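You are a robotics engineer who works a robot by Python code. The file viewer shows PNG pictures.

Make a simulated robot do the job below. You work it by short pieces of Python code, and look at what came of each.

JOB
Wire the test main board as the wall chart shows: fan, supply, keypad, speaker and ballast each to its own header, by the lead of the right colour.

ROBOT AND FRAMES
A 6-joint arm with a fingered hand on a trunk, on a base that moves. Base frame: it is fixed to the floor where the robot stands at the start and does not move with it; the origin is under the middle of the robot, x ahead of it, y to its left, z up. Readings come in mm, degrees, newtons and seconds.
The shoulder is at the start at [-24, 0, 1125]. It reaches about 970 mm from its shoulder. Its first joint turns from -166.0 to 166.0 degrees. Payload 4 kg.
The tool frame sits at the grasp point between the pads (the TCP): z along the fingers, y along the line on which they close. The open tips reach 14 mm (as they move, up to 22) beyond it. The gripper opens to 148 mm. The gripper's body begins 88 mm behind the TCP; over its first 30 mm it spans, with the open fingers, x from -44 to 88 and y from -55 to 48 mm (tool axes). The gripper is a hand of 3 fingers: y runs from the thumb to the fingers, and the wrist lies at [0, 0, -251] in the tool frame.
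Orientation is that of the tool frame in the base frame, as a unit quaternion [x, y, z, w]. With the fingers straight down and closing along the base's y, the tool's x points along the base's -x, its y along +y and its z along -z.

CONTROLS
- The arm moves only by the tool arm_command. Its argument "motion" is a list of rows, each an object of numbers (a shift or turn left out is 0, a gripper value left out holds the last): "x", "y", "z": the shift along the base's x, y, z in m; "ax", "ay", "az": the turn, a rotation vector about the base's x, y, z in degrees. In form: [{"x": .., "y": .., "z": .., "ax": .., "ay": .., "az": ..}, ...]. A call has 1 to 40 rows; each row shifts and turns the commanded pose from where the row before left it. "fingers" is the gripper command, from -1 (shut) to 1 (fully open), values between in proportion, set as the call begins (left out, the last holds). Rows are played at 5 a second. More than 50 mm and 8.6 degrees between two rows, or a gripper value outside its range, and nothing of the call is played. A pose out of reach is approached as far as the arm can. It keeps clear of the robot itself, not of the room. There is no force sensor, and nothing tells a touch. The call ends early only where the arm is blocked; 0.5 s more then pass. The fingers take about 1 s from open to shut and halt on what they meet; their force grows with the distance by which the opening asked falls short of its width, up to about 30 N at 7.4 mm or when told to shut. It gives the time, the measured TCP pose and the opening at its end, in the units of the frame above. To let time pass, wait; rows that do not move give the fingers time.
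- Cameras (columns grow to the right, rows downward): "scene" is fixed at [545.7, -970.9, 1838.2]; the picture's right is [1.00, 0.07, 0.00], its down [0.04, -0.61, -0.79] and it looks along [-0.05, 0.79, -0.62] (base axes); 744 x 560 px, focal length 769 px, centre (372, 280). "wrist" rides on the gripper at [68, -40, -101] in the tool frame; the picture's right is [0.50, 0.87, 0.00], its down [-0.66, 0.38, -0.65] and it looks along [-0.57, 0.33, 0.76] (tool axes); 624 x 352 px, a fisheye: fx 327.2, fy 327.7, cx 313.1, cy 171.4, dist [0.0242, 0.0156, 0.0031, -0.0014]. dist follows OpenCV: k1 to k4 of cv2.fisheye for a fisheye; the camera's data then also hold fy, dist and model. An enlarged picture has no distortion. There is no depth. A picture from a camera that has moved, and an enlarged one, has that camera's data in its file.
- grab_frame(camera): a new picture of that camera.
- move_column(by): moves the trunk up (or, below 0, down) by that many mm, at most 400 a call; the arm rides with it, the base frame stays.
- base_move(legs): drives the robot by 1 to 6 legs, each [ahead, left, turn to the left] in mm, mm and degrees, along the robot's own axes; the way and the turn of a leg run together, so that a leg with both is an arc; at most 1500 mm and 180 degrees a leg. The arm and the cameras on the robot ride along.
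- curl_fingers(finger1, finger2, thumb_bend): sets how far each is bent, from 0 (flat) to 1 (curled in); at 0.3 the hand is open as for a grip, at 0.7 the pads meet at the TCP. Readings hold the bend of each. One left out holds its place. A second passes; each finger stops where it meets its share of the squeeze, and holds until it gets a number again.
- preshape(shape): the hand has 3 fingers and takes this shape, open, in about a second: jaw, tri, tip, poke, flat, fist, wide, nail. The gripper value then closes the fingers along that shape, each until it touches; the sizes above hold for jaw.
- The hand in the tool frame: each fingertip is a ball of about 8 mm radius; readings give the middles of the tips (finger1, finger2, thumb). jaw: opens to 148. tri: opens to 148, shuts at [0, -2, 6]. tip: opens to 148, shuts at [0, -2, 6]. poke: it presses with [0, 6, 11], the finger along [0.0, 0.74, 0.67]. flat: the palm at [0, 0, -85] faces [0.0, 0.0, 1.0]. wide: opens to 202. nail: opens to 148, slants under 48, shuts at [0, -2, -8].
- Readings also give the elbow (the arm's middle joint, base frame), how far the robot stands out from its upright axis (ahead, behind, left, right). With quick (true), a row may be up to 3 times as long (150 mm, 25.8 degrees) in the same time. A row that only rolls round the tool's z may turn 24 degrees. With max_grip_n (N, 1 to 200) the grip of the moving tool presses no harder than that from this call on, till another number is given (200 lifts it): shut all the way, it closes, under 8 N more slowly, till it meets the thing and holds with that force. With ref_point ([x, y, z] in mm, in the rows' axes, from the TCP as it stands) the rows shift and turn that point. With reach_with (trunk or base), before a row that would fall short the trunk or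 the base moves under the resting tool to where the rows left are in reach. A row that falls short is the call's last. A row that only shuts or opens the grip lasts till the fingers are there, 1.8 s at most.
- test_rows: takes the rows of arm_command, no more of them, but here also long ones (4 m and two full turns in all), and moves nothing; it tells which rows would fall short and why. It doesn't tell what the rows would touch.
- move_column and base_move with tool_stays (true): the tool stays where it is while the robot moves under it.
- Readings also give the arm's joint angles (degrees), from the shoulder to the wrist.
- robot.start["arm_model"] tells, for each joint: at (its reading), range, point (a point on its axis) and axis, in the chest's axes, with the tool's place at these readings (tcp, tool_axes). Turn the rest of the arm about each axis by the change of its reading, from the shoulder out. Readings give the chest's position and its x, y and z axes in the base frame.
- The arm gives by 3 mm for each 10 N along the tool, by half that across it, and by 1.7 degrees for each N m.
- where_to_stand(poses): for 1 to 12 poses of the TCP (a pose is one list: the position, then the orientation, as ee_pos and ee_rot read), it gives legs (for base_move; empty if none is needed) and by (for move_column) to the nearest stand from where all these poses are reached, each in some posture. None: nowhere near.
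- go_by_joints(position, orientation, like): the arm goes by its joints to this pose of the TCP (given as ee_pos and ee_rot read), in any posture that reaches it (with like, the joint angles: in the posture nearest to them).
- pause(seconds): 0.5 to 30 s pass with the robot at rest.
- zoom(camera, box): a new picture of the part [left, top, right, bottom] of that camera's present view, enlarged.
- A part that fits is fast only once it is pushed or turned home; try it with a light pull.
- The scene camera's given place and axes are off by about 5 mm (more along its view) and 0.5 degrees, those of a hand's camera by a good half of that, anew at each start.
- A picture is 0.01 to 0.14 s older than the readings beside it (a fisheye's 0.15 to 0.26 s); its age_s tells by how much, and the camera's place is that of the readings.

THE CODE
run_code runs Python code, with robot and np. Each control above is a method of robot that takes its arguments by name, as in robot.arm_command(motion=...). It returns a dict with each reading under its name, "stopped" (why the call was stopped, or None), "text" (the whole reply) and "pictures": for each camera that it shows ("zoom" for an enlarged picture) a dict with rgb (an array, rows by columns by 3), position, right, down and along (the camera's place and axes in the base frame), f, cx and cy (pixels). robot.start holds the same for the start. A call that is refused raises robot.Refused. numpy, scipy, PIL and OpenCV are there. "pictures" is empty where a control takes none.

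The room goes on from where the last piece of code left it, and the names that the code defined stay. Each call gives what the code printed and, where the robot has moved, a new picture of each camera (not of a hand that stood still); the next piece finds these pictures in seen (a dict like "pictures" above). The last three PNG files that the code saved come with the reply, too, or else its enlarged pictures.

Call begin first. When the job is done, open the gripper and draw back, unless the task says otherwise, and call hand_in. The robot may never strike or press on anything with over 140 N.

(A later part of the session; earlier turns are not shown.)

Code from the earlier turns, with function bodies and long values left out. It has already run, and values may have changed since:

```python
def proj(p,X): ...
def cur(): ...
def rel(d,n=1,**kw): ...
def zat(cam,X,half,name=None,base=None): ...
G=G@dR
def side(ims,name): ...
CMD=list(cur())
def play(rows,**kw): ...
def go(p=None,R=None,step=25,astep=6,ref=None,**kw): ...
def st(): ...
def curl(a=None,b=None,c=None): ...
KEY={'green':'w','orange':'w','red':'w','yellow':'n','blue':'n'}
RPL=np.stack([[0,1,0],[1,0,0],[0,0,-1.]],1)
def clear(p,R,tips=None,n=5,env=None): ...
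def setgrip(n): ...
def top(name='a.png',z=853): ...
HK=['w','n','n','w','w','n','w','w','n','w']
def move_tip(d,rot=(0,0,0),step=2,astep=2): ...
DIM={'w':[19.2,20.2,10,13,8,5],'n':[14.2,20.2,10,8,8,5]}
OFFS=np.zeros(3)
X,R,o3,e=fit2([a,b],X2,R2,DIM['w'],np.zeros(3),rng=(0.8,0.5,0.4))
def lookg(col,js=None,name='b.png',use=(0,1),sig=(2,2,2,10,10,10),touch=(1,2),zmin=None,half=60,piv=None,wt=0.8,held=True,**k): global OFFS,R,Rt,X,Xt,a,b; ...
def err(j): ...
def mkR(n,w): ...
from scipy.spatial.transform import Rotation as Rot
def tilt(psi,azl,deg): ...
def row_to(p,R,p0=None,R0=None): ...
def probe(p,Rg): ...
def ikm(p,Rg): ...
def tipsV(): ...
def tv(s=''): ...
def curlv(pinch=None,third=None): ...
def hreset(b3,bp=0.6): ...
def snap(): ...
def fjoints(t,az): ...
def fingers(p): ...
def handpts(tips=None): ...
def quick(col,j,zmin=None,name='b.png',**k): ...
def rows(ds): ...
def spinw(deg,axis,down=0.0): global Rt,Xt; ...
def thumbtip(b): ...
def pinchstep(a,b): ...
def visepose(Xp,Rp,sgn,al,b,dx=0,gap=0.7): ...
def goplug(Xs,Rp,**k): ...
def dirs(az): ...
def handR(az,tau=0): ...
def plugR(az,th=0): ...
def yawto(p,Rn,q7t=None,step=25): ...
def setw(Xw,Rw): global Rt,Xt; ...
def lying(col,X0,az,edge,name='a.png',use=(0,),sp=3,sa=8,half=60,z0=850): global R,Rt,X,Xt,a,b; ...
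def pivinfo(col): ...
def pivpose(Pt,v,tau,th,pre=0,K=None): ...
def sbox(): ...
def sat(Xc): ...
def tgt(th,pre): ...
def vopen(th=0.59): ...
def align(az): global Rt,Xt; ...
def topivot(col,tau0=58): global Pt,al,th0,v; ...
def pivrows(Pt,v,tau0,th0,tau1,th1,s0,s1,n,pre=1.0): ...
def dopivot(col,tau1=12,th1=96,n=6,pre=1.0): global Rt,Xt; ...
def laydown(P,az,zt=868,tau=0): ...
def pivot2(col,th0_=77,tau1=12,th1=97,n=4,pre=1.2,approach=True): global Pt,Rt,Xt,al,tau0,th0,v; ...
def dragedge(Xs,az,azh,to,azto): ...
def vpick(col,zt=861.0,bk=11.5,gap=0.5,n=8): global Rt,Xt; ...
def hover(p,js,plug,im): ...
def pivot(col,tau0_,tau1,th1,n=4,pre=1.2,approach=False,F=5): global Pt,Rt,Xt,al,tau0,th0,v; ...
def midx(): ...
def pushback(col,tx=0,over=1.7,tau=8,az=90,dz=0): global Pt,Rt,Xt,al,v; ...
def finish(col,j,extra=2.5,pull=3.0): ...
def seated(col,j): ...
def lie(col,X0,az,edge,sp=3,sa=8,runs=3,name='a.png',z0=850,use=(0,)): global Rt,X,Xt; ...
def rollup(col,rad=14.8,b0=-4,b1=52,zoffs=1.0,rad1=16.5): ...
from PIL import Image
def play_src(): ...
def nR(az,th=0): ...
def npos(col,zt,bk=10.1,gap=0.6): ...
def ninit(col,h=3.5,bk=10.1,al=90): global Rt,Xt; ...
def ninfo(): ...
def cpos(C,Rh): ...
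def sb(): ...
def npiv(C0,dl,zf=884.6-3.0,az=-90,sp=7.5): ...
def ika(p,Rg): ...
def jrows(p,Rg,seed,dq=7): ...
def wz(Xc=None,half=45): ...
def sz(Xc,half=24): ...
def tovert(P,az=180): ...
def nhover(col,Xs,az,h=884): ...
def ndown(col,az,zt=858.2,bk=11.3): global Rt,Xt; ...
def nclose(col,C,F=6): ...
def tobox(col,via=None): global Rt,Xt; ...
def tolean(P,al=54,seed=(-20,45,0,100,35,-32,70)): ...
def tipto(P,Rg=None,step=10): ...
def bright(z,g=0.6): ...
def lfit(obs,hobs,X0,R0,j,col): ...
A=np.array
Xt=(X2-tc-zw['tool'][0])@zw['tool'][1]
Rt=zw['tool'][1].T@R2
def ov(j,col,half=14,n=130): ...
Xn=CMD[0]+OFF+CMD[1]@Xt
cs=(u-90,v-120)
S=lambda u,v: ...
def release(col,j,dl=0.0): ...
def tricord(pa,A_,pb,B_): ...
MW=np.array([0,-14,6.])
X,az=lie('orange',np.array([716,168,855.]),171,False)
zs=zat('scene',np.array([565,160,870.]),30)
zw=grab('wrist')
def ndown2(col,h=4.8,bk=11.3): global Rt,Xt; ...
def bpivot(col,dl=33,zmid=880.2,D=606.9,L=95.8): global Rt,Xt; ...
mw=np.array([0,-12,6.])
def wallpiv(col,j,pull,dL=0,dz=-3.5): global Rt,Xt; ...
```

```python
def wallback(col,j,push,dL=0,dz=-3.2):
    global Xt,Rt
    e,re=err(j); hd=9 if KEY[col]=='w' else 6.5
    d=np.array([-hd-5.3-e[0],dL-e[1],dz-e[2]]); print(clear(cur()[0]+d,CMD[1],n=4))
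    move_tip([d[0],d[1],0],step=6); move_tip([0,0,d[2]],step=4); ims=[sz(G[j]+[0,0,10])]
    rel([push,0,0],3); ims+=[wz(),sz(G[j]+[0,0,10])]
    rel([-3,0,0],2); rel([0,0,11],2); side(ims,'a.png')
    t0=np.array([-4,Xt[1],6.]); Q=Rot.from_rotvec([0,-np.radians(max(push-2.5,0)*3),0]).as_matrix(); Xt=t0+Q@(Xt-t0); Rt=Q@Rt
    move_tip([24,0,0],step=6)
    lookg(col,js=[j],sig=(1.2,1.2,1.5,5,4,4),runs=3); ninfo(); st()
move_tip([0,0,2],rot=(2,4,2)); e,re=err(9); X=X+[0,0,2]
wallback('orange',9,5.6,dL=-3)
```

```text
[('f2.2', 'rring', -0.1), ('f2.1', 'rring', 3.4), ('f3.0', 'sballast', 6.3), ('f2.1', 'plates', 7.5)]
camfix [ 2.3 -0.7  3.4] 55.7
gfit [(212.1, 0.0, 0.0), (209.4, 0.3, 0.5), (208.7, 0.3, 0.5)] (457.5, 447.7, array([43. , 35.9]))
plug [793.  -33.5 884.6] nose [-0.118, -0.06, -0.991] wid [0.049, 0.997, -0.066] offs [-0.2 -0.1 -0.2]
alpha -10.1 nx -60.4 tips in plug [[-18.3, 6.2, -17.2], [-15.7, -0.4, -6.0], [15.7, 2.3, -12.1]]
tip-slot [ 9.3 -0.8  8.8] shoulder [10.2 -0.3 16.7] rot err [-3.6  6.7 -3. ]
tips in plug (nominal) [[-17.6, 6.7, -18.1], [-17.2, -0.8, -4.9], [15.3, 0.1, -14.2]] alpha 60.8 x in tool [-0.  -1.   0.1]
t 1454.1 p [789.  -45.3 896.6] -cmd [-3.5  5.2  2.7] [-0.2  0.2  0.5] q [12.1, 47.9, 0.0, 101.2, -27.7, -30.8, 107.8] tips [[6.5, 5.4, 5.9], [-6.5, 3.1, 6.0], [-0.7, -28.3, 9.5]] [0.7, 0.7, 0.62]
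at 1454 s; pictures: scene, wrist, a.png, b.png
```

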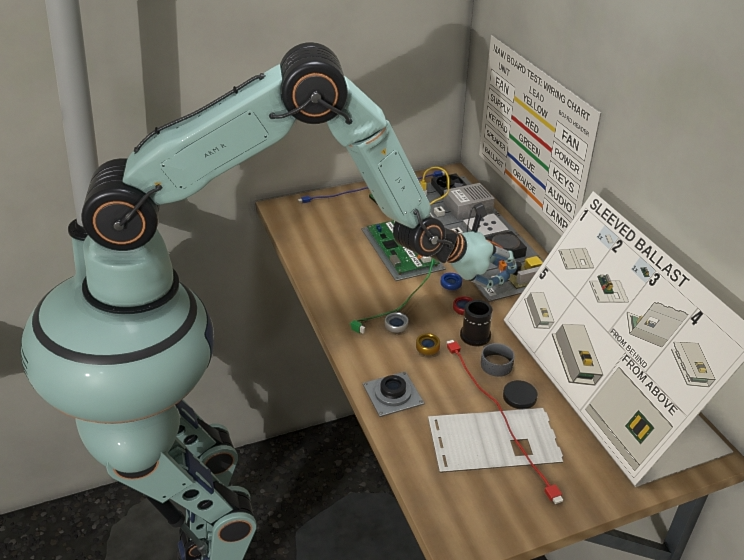

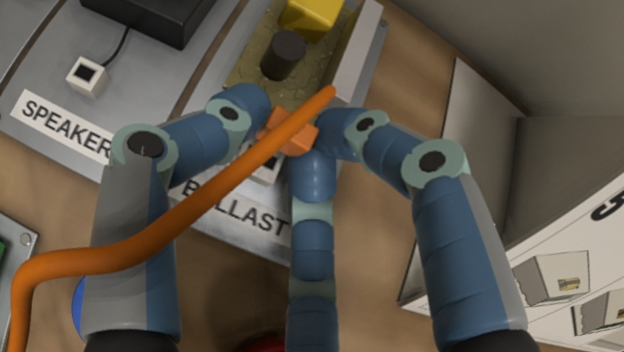

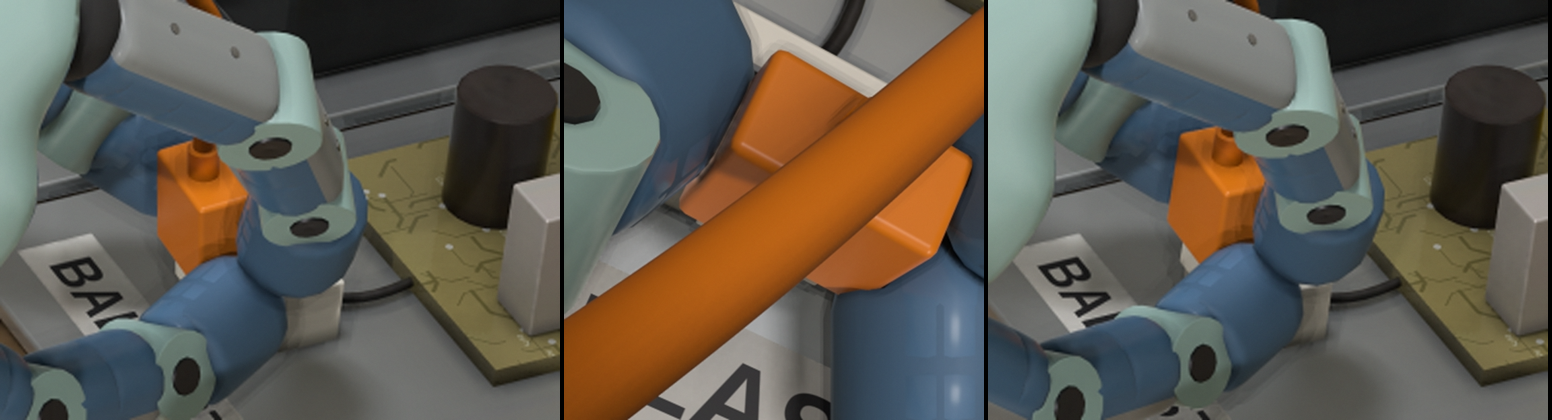

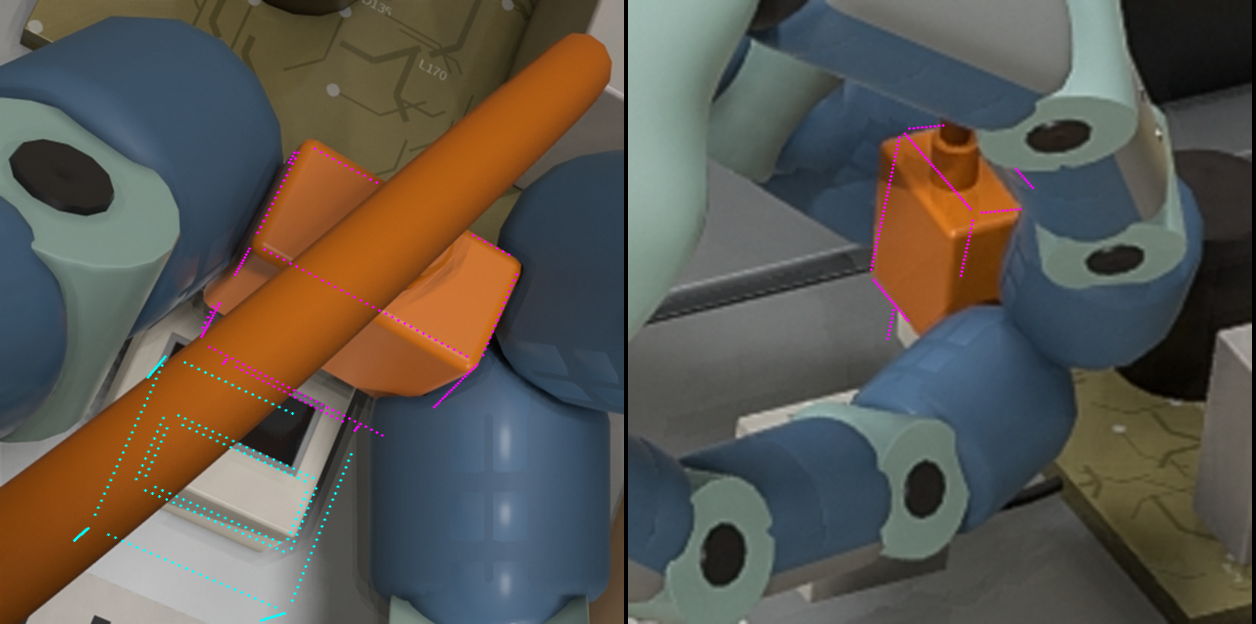

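```python
def shots(hw=45):
    global zw,zs,cs,Xn,S
    p,Rh=cur(); Xn=p+Rh@Xt
    zw=zat('wrist',Xn+[0,0,3],hw); zs=zat('scene',Xn+[0,0,4],20)
    Image.fromarray(bright(zw,0.75)).save('a.png')
    u,v=proj(zs,Xn)[0].astype(int); cs=(u-130,v-170)
    Image.fromarray(bright(zs,0.8)[cs[1]:cs[1]+330,cs[0]:cs[0]+260]).resize((780,990),Image.BICUBIC).save('b.png'); S=lambda u,v:(cs[0]+u/3,cs[1]+v/3)
shots(52)
```

```text
at 1454 s; pictures: a.png, b.png
```

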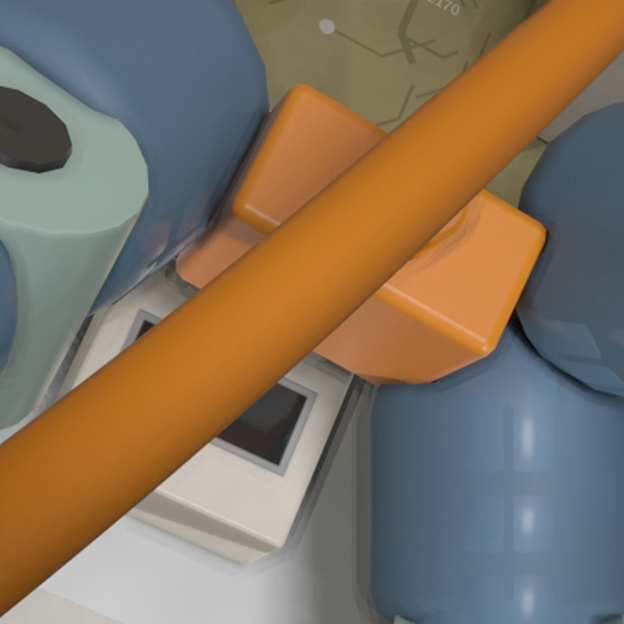

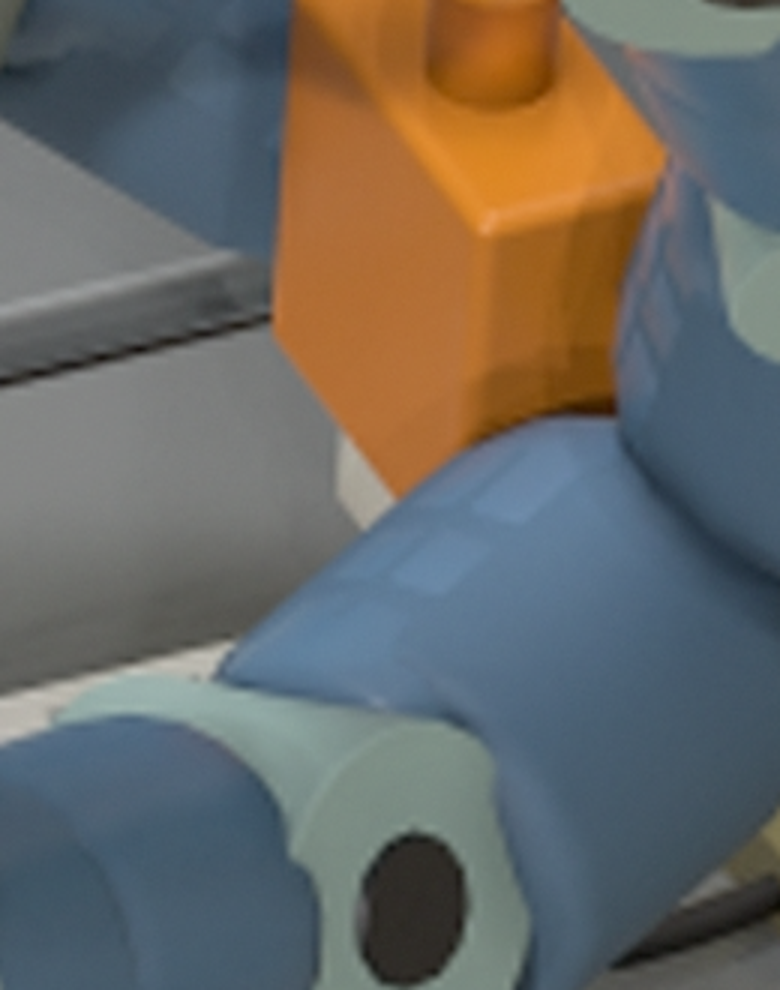

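```python
def EDG(col):
    hx=DIM[KEY[col]][0]/2-0.2; hy=4.8; hz=20.0; tw=DIM[KEY[col]][3]/2+0.3
    return dict(far=([hx,hy+.15,-hz],[-hx,hy+.15,-hz]),left=([hx+.1,hy,-hz],[hx+.1,-hy,-hz]),near=([hx,-hy,-hz],[-hx,-hy,-hz]),right=([-hx-.15,hy,-hz],[-hx-.15,-hy,-hz]),
      rtop=([-hx,hy,-hz],[-hx,-hy,-hz]),ltop=([hx,hy,-hz-.15],[hx,-hy,-hz-.15]),nbot=([hx,-4.95,-.3],[-hx,-4.95,-.3]),lvert=([hx+.05,-4.95,-hz],[hx+.05,-4.95,0]),rvert=([-hx,-hy,-hz],[-hx,-hy,0]),rsil=([-hx-.1,-4.9,-hz],[-hx-.1,-4.9,0]),
      tl=([tw,-2.7,0],[tw,-2.7,8]),tn=([tw,-2.7,7.7],[-tw,-2.7,7.7]))
def HDG(j):
    W,D_,sw=(10,9,7.2) if HK[j]=='w' else (7.5,6.5,4.7); W-=.1; D_-=.1
    return dict(sr=([3.2,-sw,0],[-3.2,-sw,0]),sl=([3.2,sw,0],[-3.2,sw,0]),sn=([-3.2,-sw,0],[-3.2,sw,0]),sf=([3.2,-sw,0],[3.2,sw,0]),r=([D_,-W,-.4],[-D_,-W,-.4]),l=([D_,W,-.4],[-D_,W,-.4]),f=([D_,-W,-.4],[D_,W,-.4]),n=([-D_,-W,-.3],[-D_,W,-.3]),
      vfr=([D_,-W,-.4],[D_,-W,-12]),vnr=([-D_,-W,-.4],[-D_,-W,-12]),vnl=([-D_,W,-.4],[-D_,W,-12]))
def mfit(col,j,w,s,hw_,hs={},R0=None):
    global Xt,Rt,X,R,OFFS
    E=EDG(col); H=HDG(j)
    obs=[(zw,A(E[k][0]),A(E[k][1]),v) for k,v in w.items()]+[(zs,A(E[k][0]),A(E[k][1]),[S(*u) for u in v]) for k,v in s.items()]
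    hobs=[(zw,A(H[k][0]),A(H[k][1]),v) for k,v in hw_.items()]+[(zs,A(H[k][0]),A(H[k][1]),[S(*u) for u in v]) for k,v in hs.items()]
    X,R,tc=lfit(obs,hobs,Xn,RPL if R0 is None else R0,j,col); OFFS=np.zeros(3)
    Xt=(X-tc-zw['tool'][0])@zw['tool'][1]; Rt=zw['tool'][1].T@R; ninfo()
mfit('orange',9,dict(far=[(312,89),(380,127),(490,192),(535,219)],left=[(290,95),(236,200)],near=[(245,217),(270,231),(390,291),(475,346)],right=[(543,245),(497,342)],nbot=[(182,277),(198,288),(320,355),(370,381)]),
 dict(lvert=[(293,20),(274,310)],near=[(350,60),(475,210)],rvert=[(487,250),(478,420)],rtop=[(510,219),(645,180)],nbot=[(282,345),(392,490)]),
 dict(sr=[(303,402),(281,458)],sn=[(225,441),(272,462)],sf=[(283,385),(300,393)],r=[(348,392),(290,530)],n=[(165,492),(270,541)],l=[(103,315),(75,378)]))
```

```text
res [ 1.2  0.6  0.9  1.2 -0.4 -0.7  0.   0.  -2.4  0.2  0.7  0.7 -0.4  0.5  0.8  0.3 -1.1 -0.   0.6 -0.5 -0.6 -0.5  0.2  0.9 -1.6 -1.4  0.6  0.   0.9  1.2  0.3
  0.3 -2.7 -1.9  0.7 -0.2  2.1  1.8] cam [-4.3 -3.3  1.9 -2.8  0.4 -1.6] sd [0.2 0.4 0.5 1.  0.3 0.5]
tip-slot [ 7.4 -2.2  8.1] rot [-1.  -4.  -3.2]
tips in plug (nominal) [[-17.7, 6.9, -16.8], [-17.9, -2.9, -5.2], [15.1, -0.7, -12.5]] alpha 49.9 x in tool [ 0.  -1.   0.1]
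at 1454 s; pictures: none, as the robot has not moved
```

```python
rel([10,0,40],3)
z=zat('scene',np.array([800,0,862.]),36); im=z['rgb'].copy()
import cv2
for j in (8,9):
    W,D_=(10,9) if HK[j]=='w' else (7.5,6.5)
    pts=proj(z,np.array([G[j]+[sx*D_,sy*W,0] for sx,sy in ((1,1),(1,-1),(-1,-1),(-1,1))])); cv2.polylines(im,[np.round(pts).astype(np.int32)],True,(255,0,255),1)
Image.fromarray(im).save('a.png'); zB=z
zw=zat('wrist',G[9],50); Image.fromarray(bright(zw,0.75)).save('b.png'); print(proj(zw,G[9]))
```

```text
[[325.8 302.9]]
at 1455 s; pictures: scene, wrist, a.png, b.png
```

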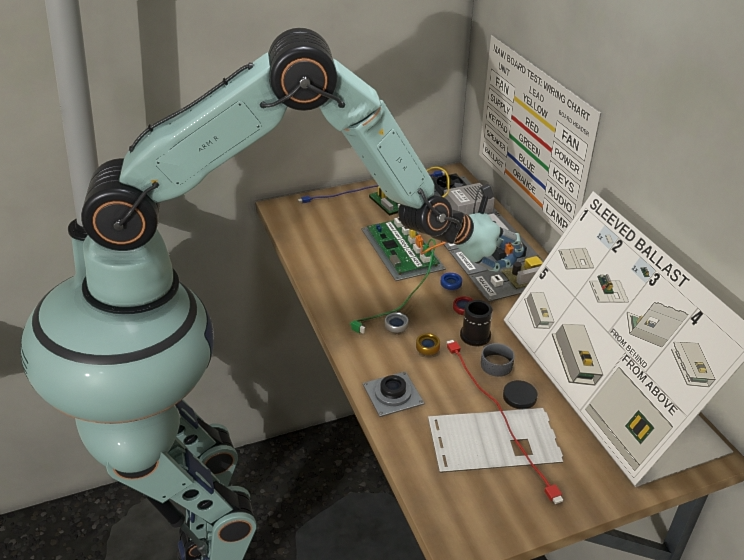

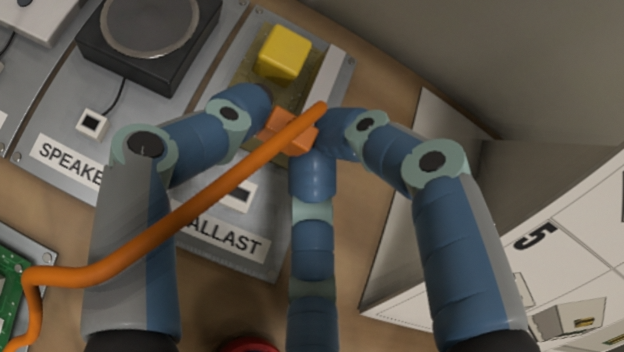

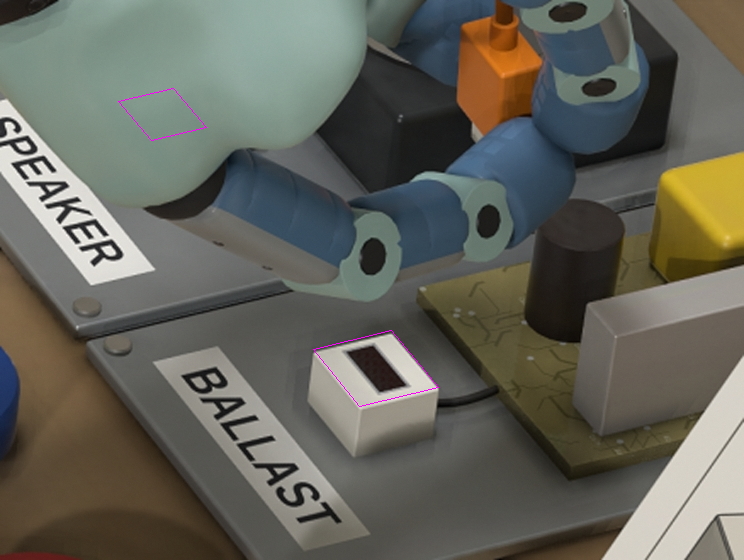

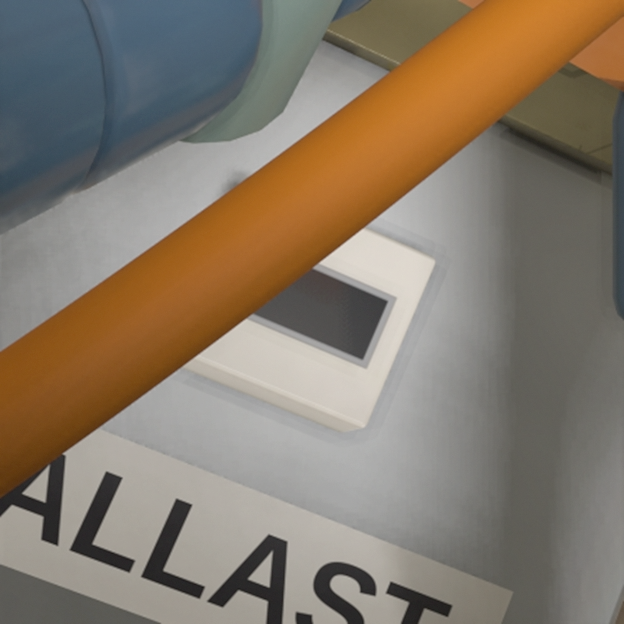

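```python
def settle(): play([{},{}])
tipto([797,-33,882]); settle()
lookg('orange',js=[9],sig=(1,1,1,4,3,3),runs=3); ninfo(); st()
```

```text
camfix [ 0.3 -0.7 -0.4] 153.6
gfit [(258.6, 0.0, 0.0), (258.6, 0.0, 0.1), (258.4, 0.0, 0.1)] (505.3, 499.0, array([45. , 64.1]))
plug [795.9 -33.4 892.6] nose [0.061, -0.02, -0.998] wid [0.052, 0.999, -0.017] offs [-0.1  0.3  0.2]
alpha -4.9 nx -50.3 tips in plug [[-18.2, 7.0, -15.5], [-16.5, -2.0, -5.0], [15.1, 1.5, -9.0]]
tip-slot [13.6 -0.3 16.8] shoulder [13.1 -0.2 24.8] rot err [-1.1 -3.5 -2.9]
tips in plug (nominal) [[-17.9, 7.1, -15.8], [-18.1, -2.6, -4.1], [14.8, -0.3, -11.4]] alpha 50.4 x in tool [ 0.  -1.   0.1]
t 1456.9 p [789.7 -45.6 906.9] -cmd [-4.8  2.3  4.7] [-0.2  0.2  0.5] q [12.0, 46.9, 0.0, 101.1, -28.3, -29.8, 108.7] tips [[7.3, 5.0, 6.0], [-6.5, 3.1, 6.0], [-0.7, -28.3, 9.5]] [0.7, 0.7, 0.62]
at 1457 s; pictures: scene, wrist, b.png
```

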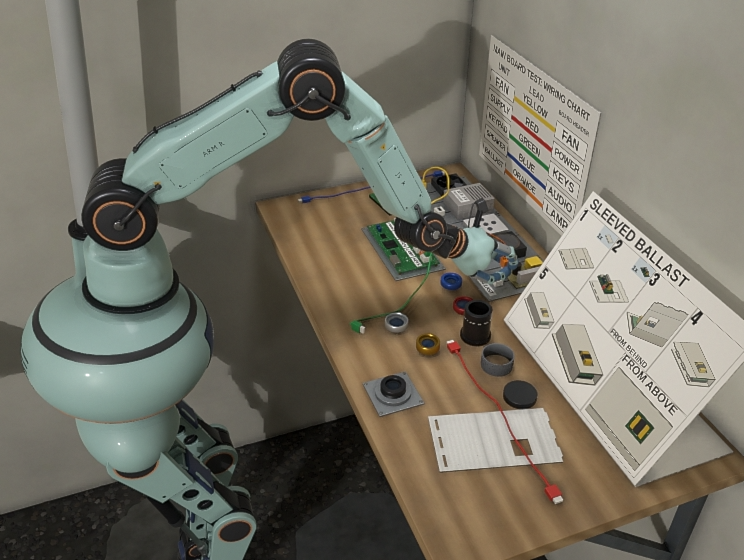

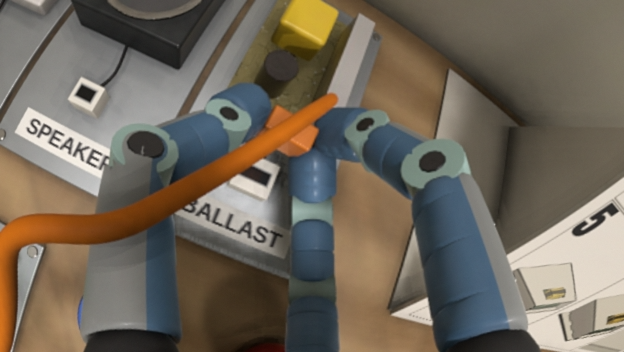

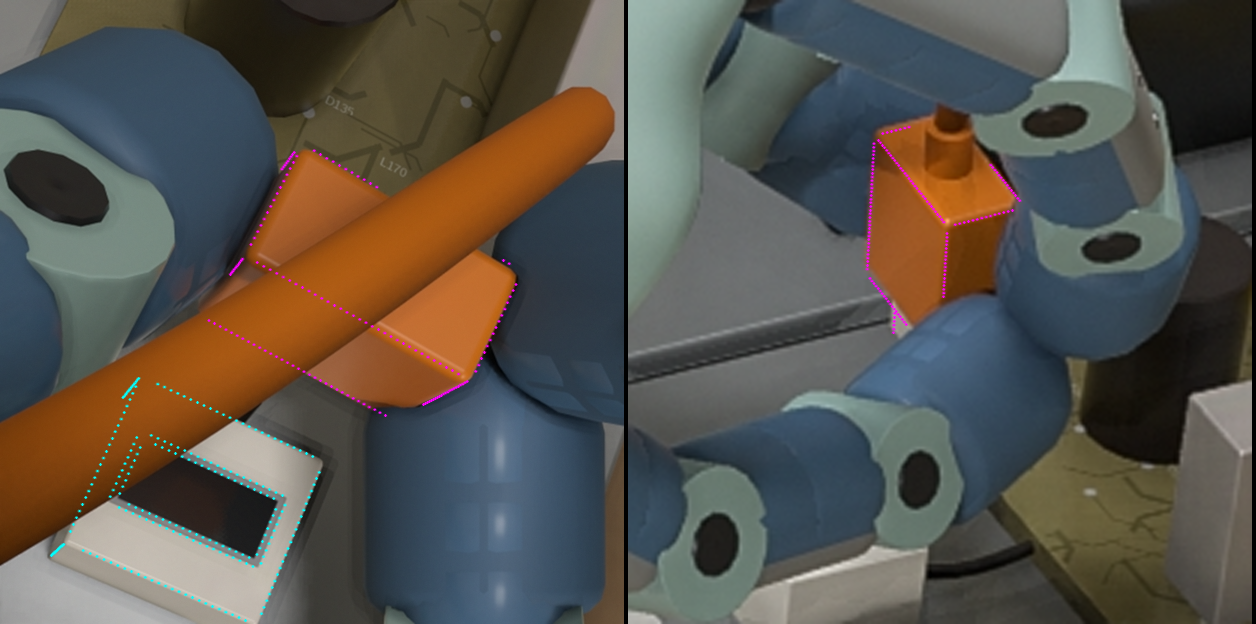

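```python
e,re=err(9); move_tip([7-e[0],1-e[1],5-e[2]],rot=-re*0.8,step=5)
setgrip(13); r=curl(0.70,0.70,0.75); print(r['fingertips'],r['bend']); ims=[wz()]
setgrip(20); r=curl(0.70,0.70,0.75); print(r['fingertips'],r['bend']); ims+=[wz()]; side(ims,'a.png')
Xt=Xt+[0,1.5,0]; lookg('orange',js=[9],sig=(1.5,1.2,1.2,5,4,5),runs=3); ninfo(); st()
```

```text
[[7.7, 2.8, 4.8], [-8.6, 5.7, 6.7], [0.9, -21.7, 8.1]] [0.7, 0.69, 0.65]
[[6.4, 3.8, 5.0], [-11.4, 9.3, 10.4], [0.0, -14.8, 6.8]] [0.7, 0.65, 0.67]
camfix [ 0.4 -2.  -0. ] 82.8
gfit [(132.1, 0.0, 0.0), (124.0, 2.8, 6.6), (78.0, 1.6, 13.8)] (210.2, 215.7, array([33. , 36.2]))
plug [789.3 -41.4 880.6] nose [0.377, 0.128, -0.917] wid [0.147, 0.97, 0.196] offs [-0.1  0.  -0. ]
alpha 3.3 nx -28.6 tips in plug [[-3.9, 11.3, -14.0], [-13.3, 0.3, -1.0], [12.5, 1.9, -8.4]]
tip-slot [ 9.5 -7.1  5.4] shoulder [ 6.4 -8.1 12.8] rot err [  9.6 -21.5 -10.5]
tips in plug (nominal) [[-4.4, 13.0, -13.7], [-8.3, 0.2, -6.5], [12.5, 1.8, -8.7]] alpha 28.7 x in tool [ 0.2 -1.   0.1]
t 1461.5 p [784.9 -44.9 894.8] -cmd [-4.7  2.3  4.5] [-0.1 -0.1  0.4] q [13.0, 47.7, 0.0, 100.2, -36.3, -28.5, 114.8] tips [[6.4, 3.8, 5.0], [-11.4, 9.3, 10.4], [0.0, -14.8, 6.8]] [0.7, 0.65, 0.67]
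at 1462 s; pictures: scene, wrist, a.png, b.png
```

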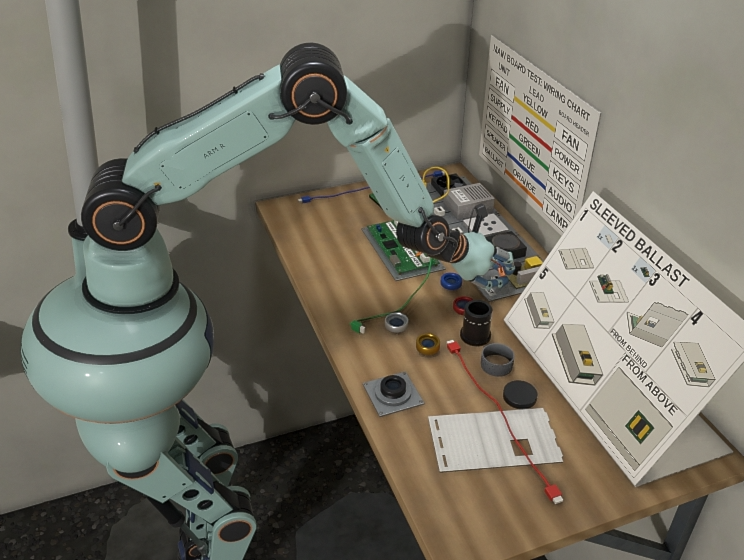

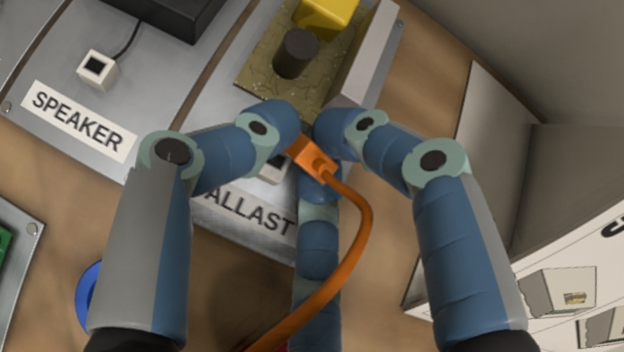

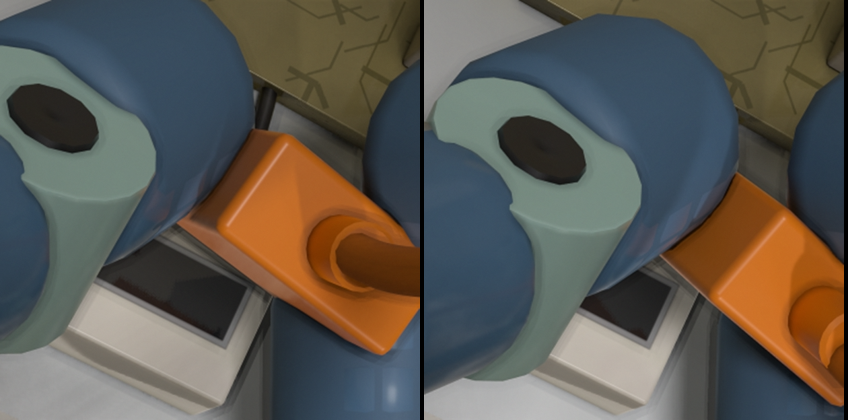

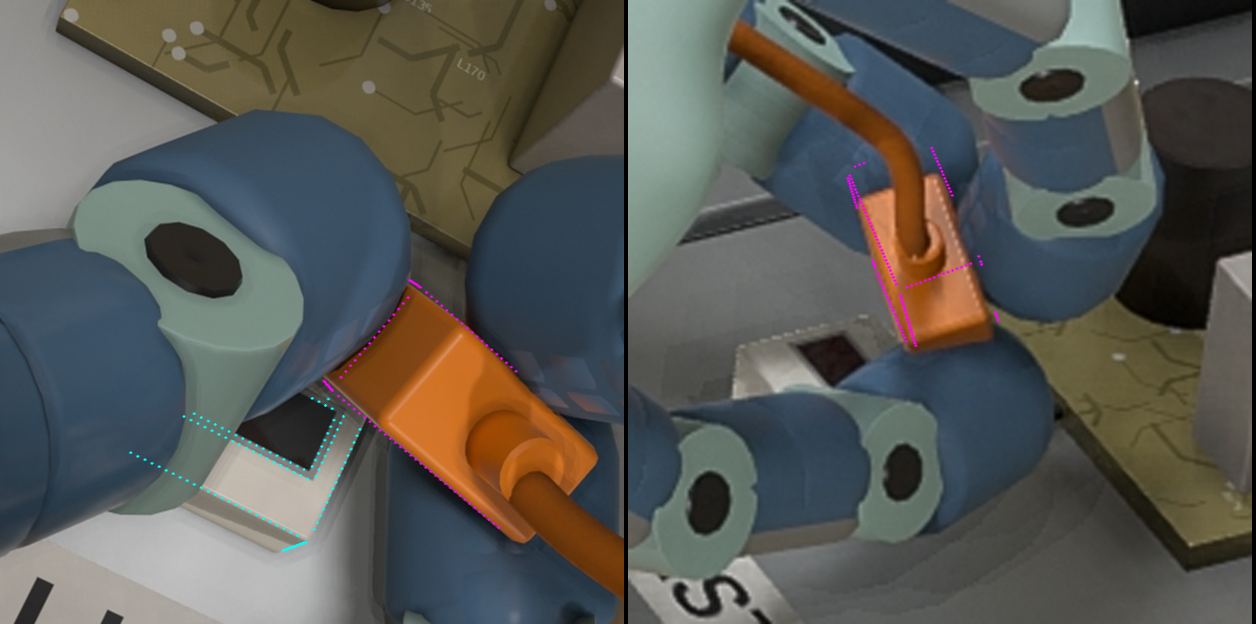

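```python
go(CMD[0]+[-20,10,50],None,step=10); go([700,10,985],handR(180,54),ref=mw,step=15)
tovert([640,40,1000],180)
go([520,110,950],handR(190,0),ref=mw,step=15); go([505,120,895],handR(190,0),ref=mw,step=8); settle()
side([sz([520,115,885],45)],'a.png'); st()
```

```text
[  7.  27.   0. 125. -12. -32.  97.] [ 2. 29.  0. 92.  0. 53. 88.] 16 path [[697.0, -5.0, 982.0], [699.0, -9.0, 969.0], [693.0, -8.0, 964.0], [680.0, -0.0, 968.0], [662.0, 13.0, 982.0], [640.0, 30.0, 1006.0]]
None
t 1473.2 p [502.  109.9 904.6] -cmd [-5.1  1.7  3.6] [0.  0.2 0.4] q [-8.5, 25.9, 0.0, 122.4, -1.9, 26.1, 89.5] tips [[5.1, 4.9, 5.6], [-11.5, 8.7, 9.7], [0.0, -14.8, 6.8]] [0.71, 0.65, 0.67]
at 1473 s; pictures: scene, wrist, a.png
```

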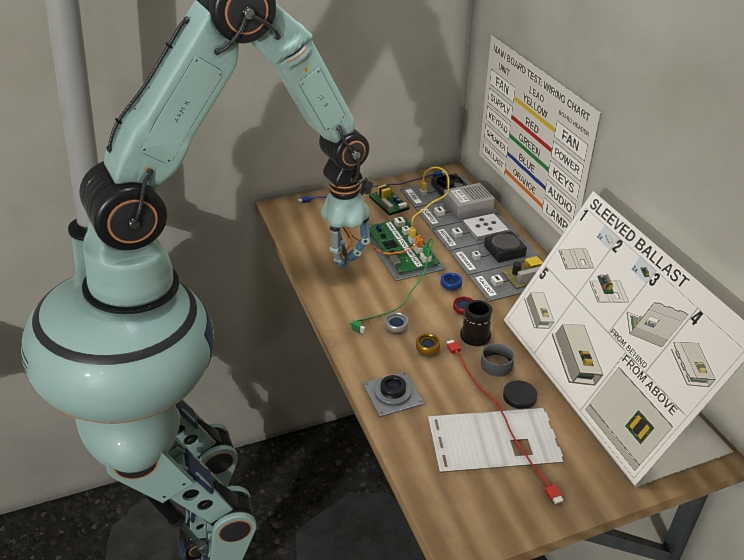

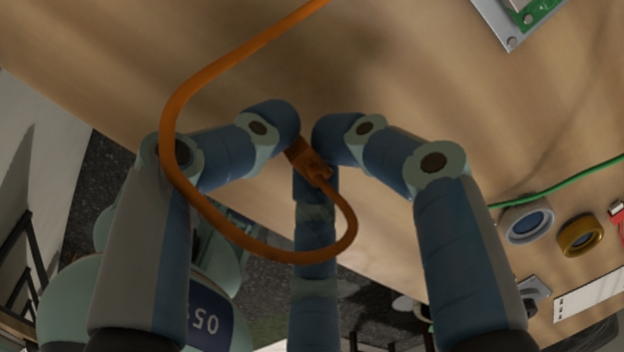

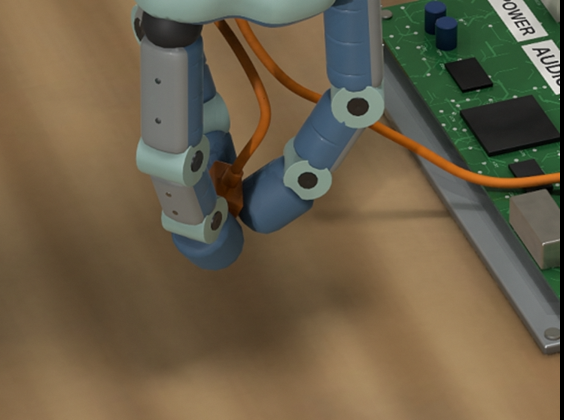

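```python
go([480,165,875],handR(190,0),ref=mw,step=8); go([480,165,861],handR(190,0),ref=mw,step=4); ims=[sz([490,150,875],40)]
curl(0.58,0.58,0.55); ims+=[sz([490,150,875],40)]
rel([0,0,60],4); rel([0,0,40],2); settle(); ims+=[sz([490,150,875],40)]; side(ims,'b.png'); top('a.png')
```

```text
at 1481 s; pictures: scene, wrist, b.png, a.png
```

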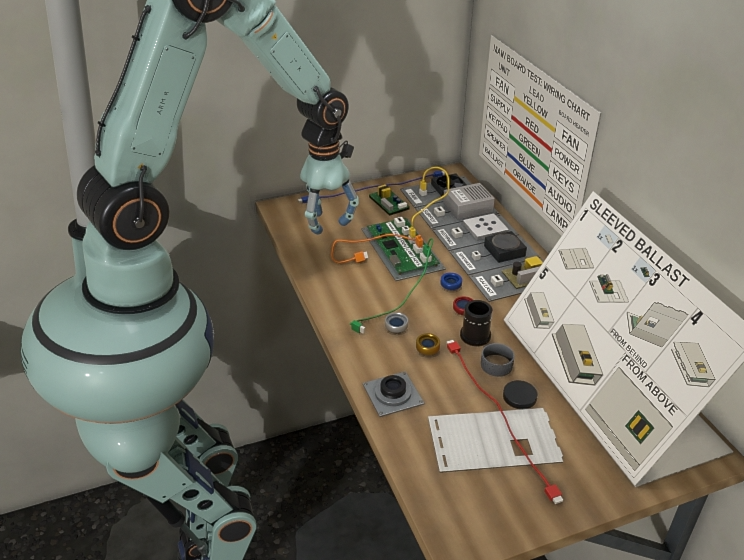

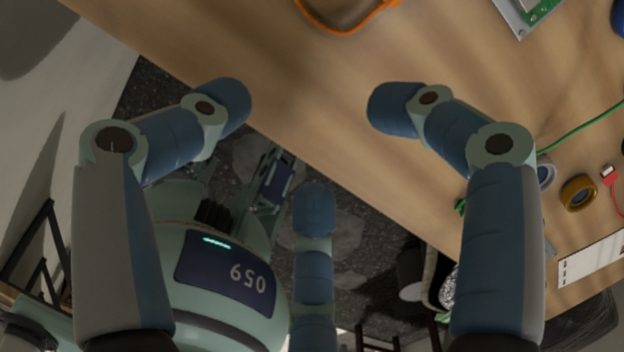

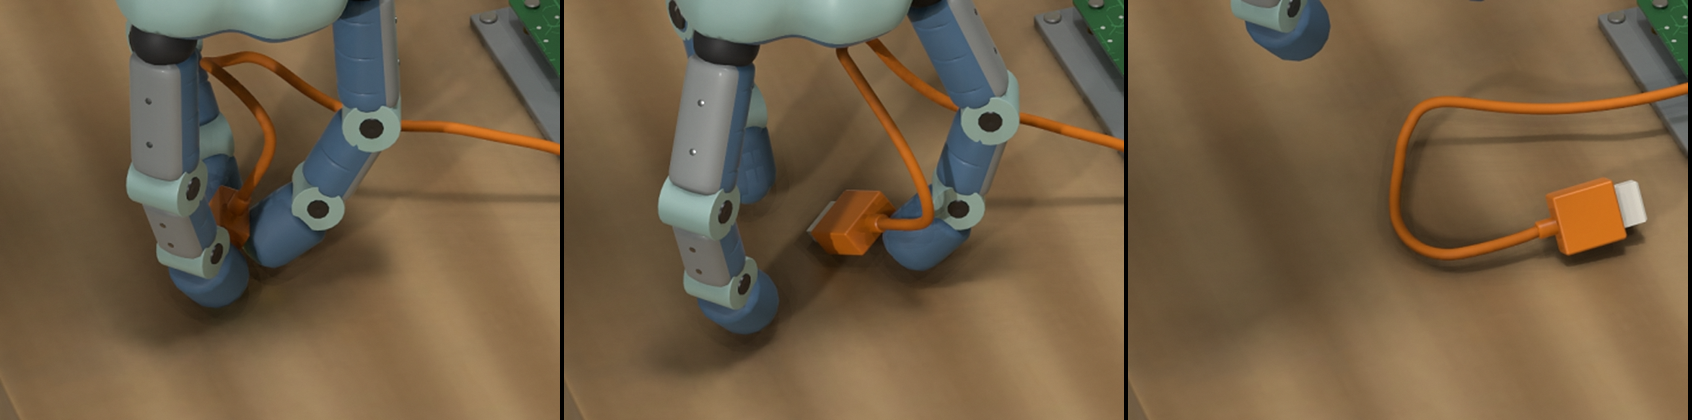

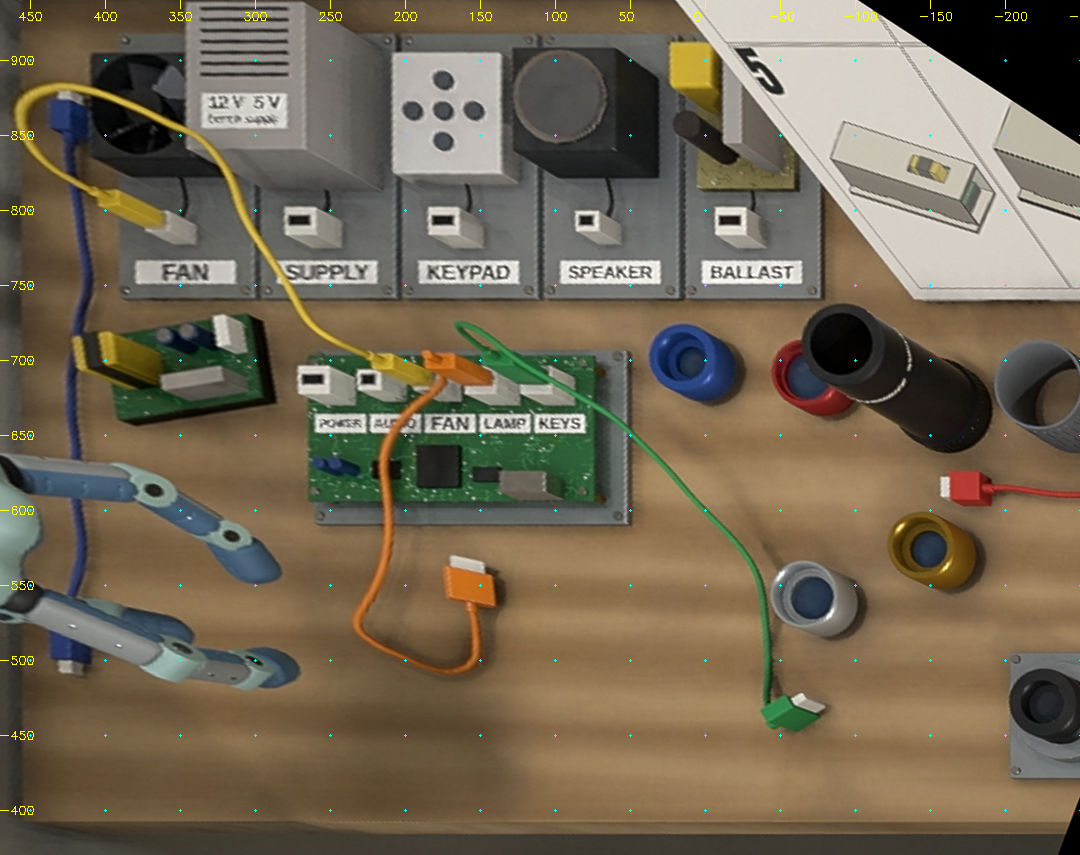

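```python
OFF=np.array([-4,2.0,3.5]); setgrip(6); curl(0.70,0.70,0.55)
go([520,160,960],handR(275,0),ref=MW,step=20,astep=8); go([545,150,940],handR(360,0),ref=MW,step=20,astep=8)
go(np.array([545,153,888])-OFF,handR(0,0),ref=MW,step=10); settle()
setw(np.array([556,153,857.]),nR(0,0)@Rot.from_euler('z',10,degrees=True).as_matrix()); lookg('orange',sig=(4,2,4,6,8,18),runs=3,held=False,name='a.png'); st()
```

```text
gfit [(412.2, 0.0, 0.0), (412.1, 0.0, 0.2), (410.0, 0.7, 1.4)] (828.1, 804.2, array([82.1, 89.4]))
plug [556.3 145.4 861.7] nose [0.997, -0.013, 0.074] wid [0.057, -0.525, -0.849] offs [-0.7  0.5  0.3]
alpha 162.5 nx -85.7 tips in plug [[-37.6, 7.6, -17.3], [-36.3, 8.7, -3.3], [-15.9, -26.4, -9.0]]
t 1490.2 p [544.7 167.4 893.8] -cmd [-4.3  2.4  3.3] [-0.  -0.2  0.5] q [-14.8, 31.9, 0.0, 112.2, -3.3, 30.1, -73.2] tips [[7.3, 4.5, 6.0], [-6.8, 4.5, 6.7], [-0.1, -36.0, 6.1]] [0.69, 0.7, 0.55]
at 1490 s; pictures: scene, wrist, a.png
```

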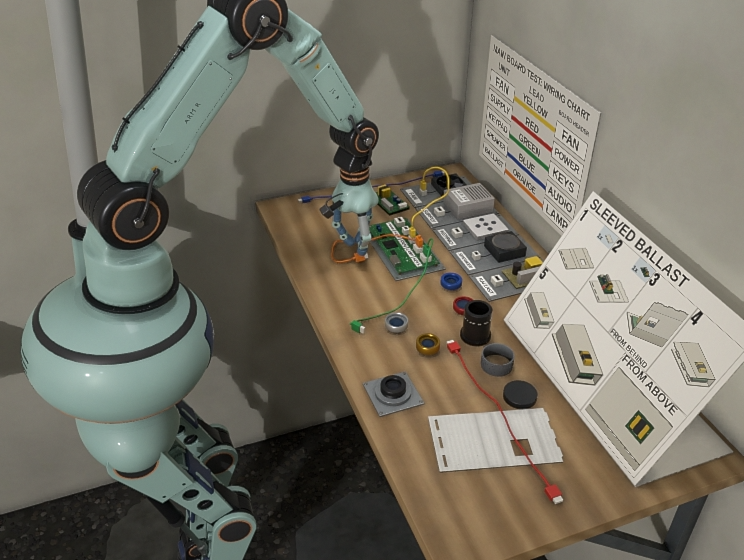

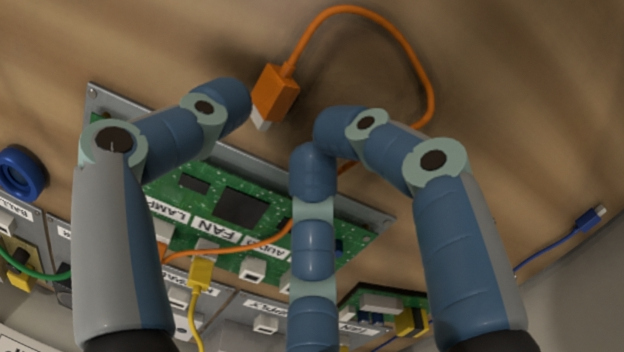

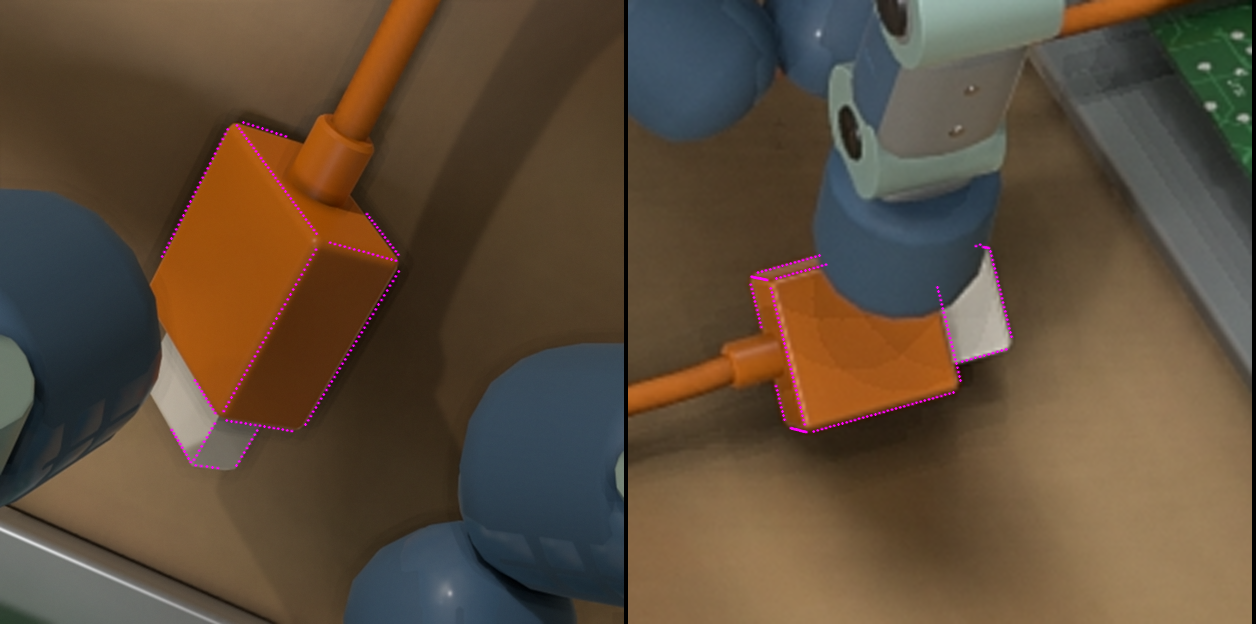

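```python
Cw=CMD[0]+CMD[1]@(Xt-11.0*Rt[:,2]); offz=(X-11*R[:,2])-Cw; print(offz)
Rg=handR(-1,0); ff=np.array([0,4.5,6.])
P=np.array([545.3,166.5,863.0])-offz
go(P+[0,0,14],Rg,ref=ff,step=6); go(P,Rg,ref=ff,step=4); ims=[snap()]
go(P+[0,-12.5,0],Rg,ref=ff,step=3); ims+=[snap()]
curl(None,None,0.61); r=curl(0.70,0.70,0.75); print(r['fingertips'],r['bend'])
if r['bend'][2]<0.65: r=curl(0.70,0.70,0.75); print(r['fingertips'],r['bend'])
ims+=[snap(),sat(np.array([546,142,860.]))]; side(ims,'a.png')
def binit(col,h=3.5,bk=11,al=90):
    global Xt,Rt
    Rt=handR(0,0).T@plugR(0,90-al); Xt=np.array([0,4.7-7.2-5,6])+Rt@[h,0,bk]
rel([0,0,20],3); settle(); binit('orange'); lookg('orange',sig=(2,1.2,2,5,5,5),runs=3); ninfo(); st()
```

```text
[-4.1  2.3  4. ]
[[7.1, 5.3, 5.7], [-7.3, 5.7, 5.6], [-0.7, -19.7, 8.0]] [0.7, 0.69, 0.66]
gfit [(201.0, 0.0, 0.0), (200.9, 0.0, 0.1), (199.5, 0.1, 0.2)] (303.2, 302.4, array([61.7, 50.8]))
plug [553.2 141.4 883.5] nose [0.976, -0.012, 0.216] wid [0.216, 0.116, -0.97] offs [-0.   0.3  0.3]
alpha 178.8 nx -77.6 tips in plug [[-1.6, 13.5, -16.4], [1.4, 13.6, -2.3], [-0.9, -10.5, -10.2]]
tips in plug (nominal) [[-1.5, 12.9, -17.0], [1.7, 12.5, -2.1], [-2.2, -10.4, -9.5]] alpha 102.4 x in tool [-0.2  0.1  1. ]
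t 1497.9 p [543.8 149.2 889. ] -cmd [-5.5  2.   4. ] [-0.1 -0.1  0.5] q [-12.7, 32.2, 0.0, 113.0, -3.0, 29.1, -74.6] tips [[7.1, 5.3, 5.7], [-7.3, 5.7, 5.6], [0.4, -18.5, 7.9]] [0.7, 0.7, 0.67]
at 1498 s; pictures: scene, wrist, a.png, b.png
```

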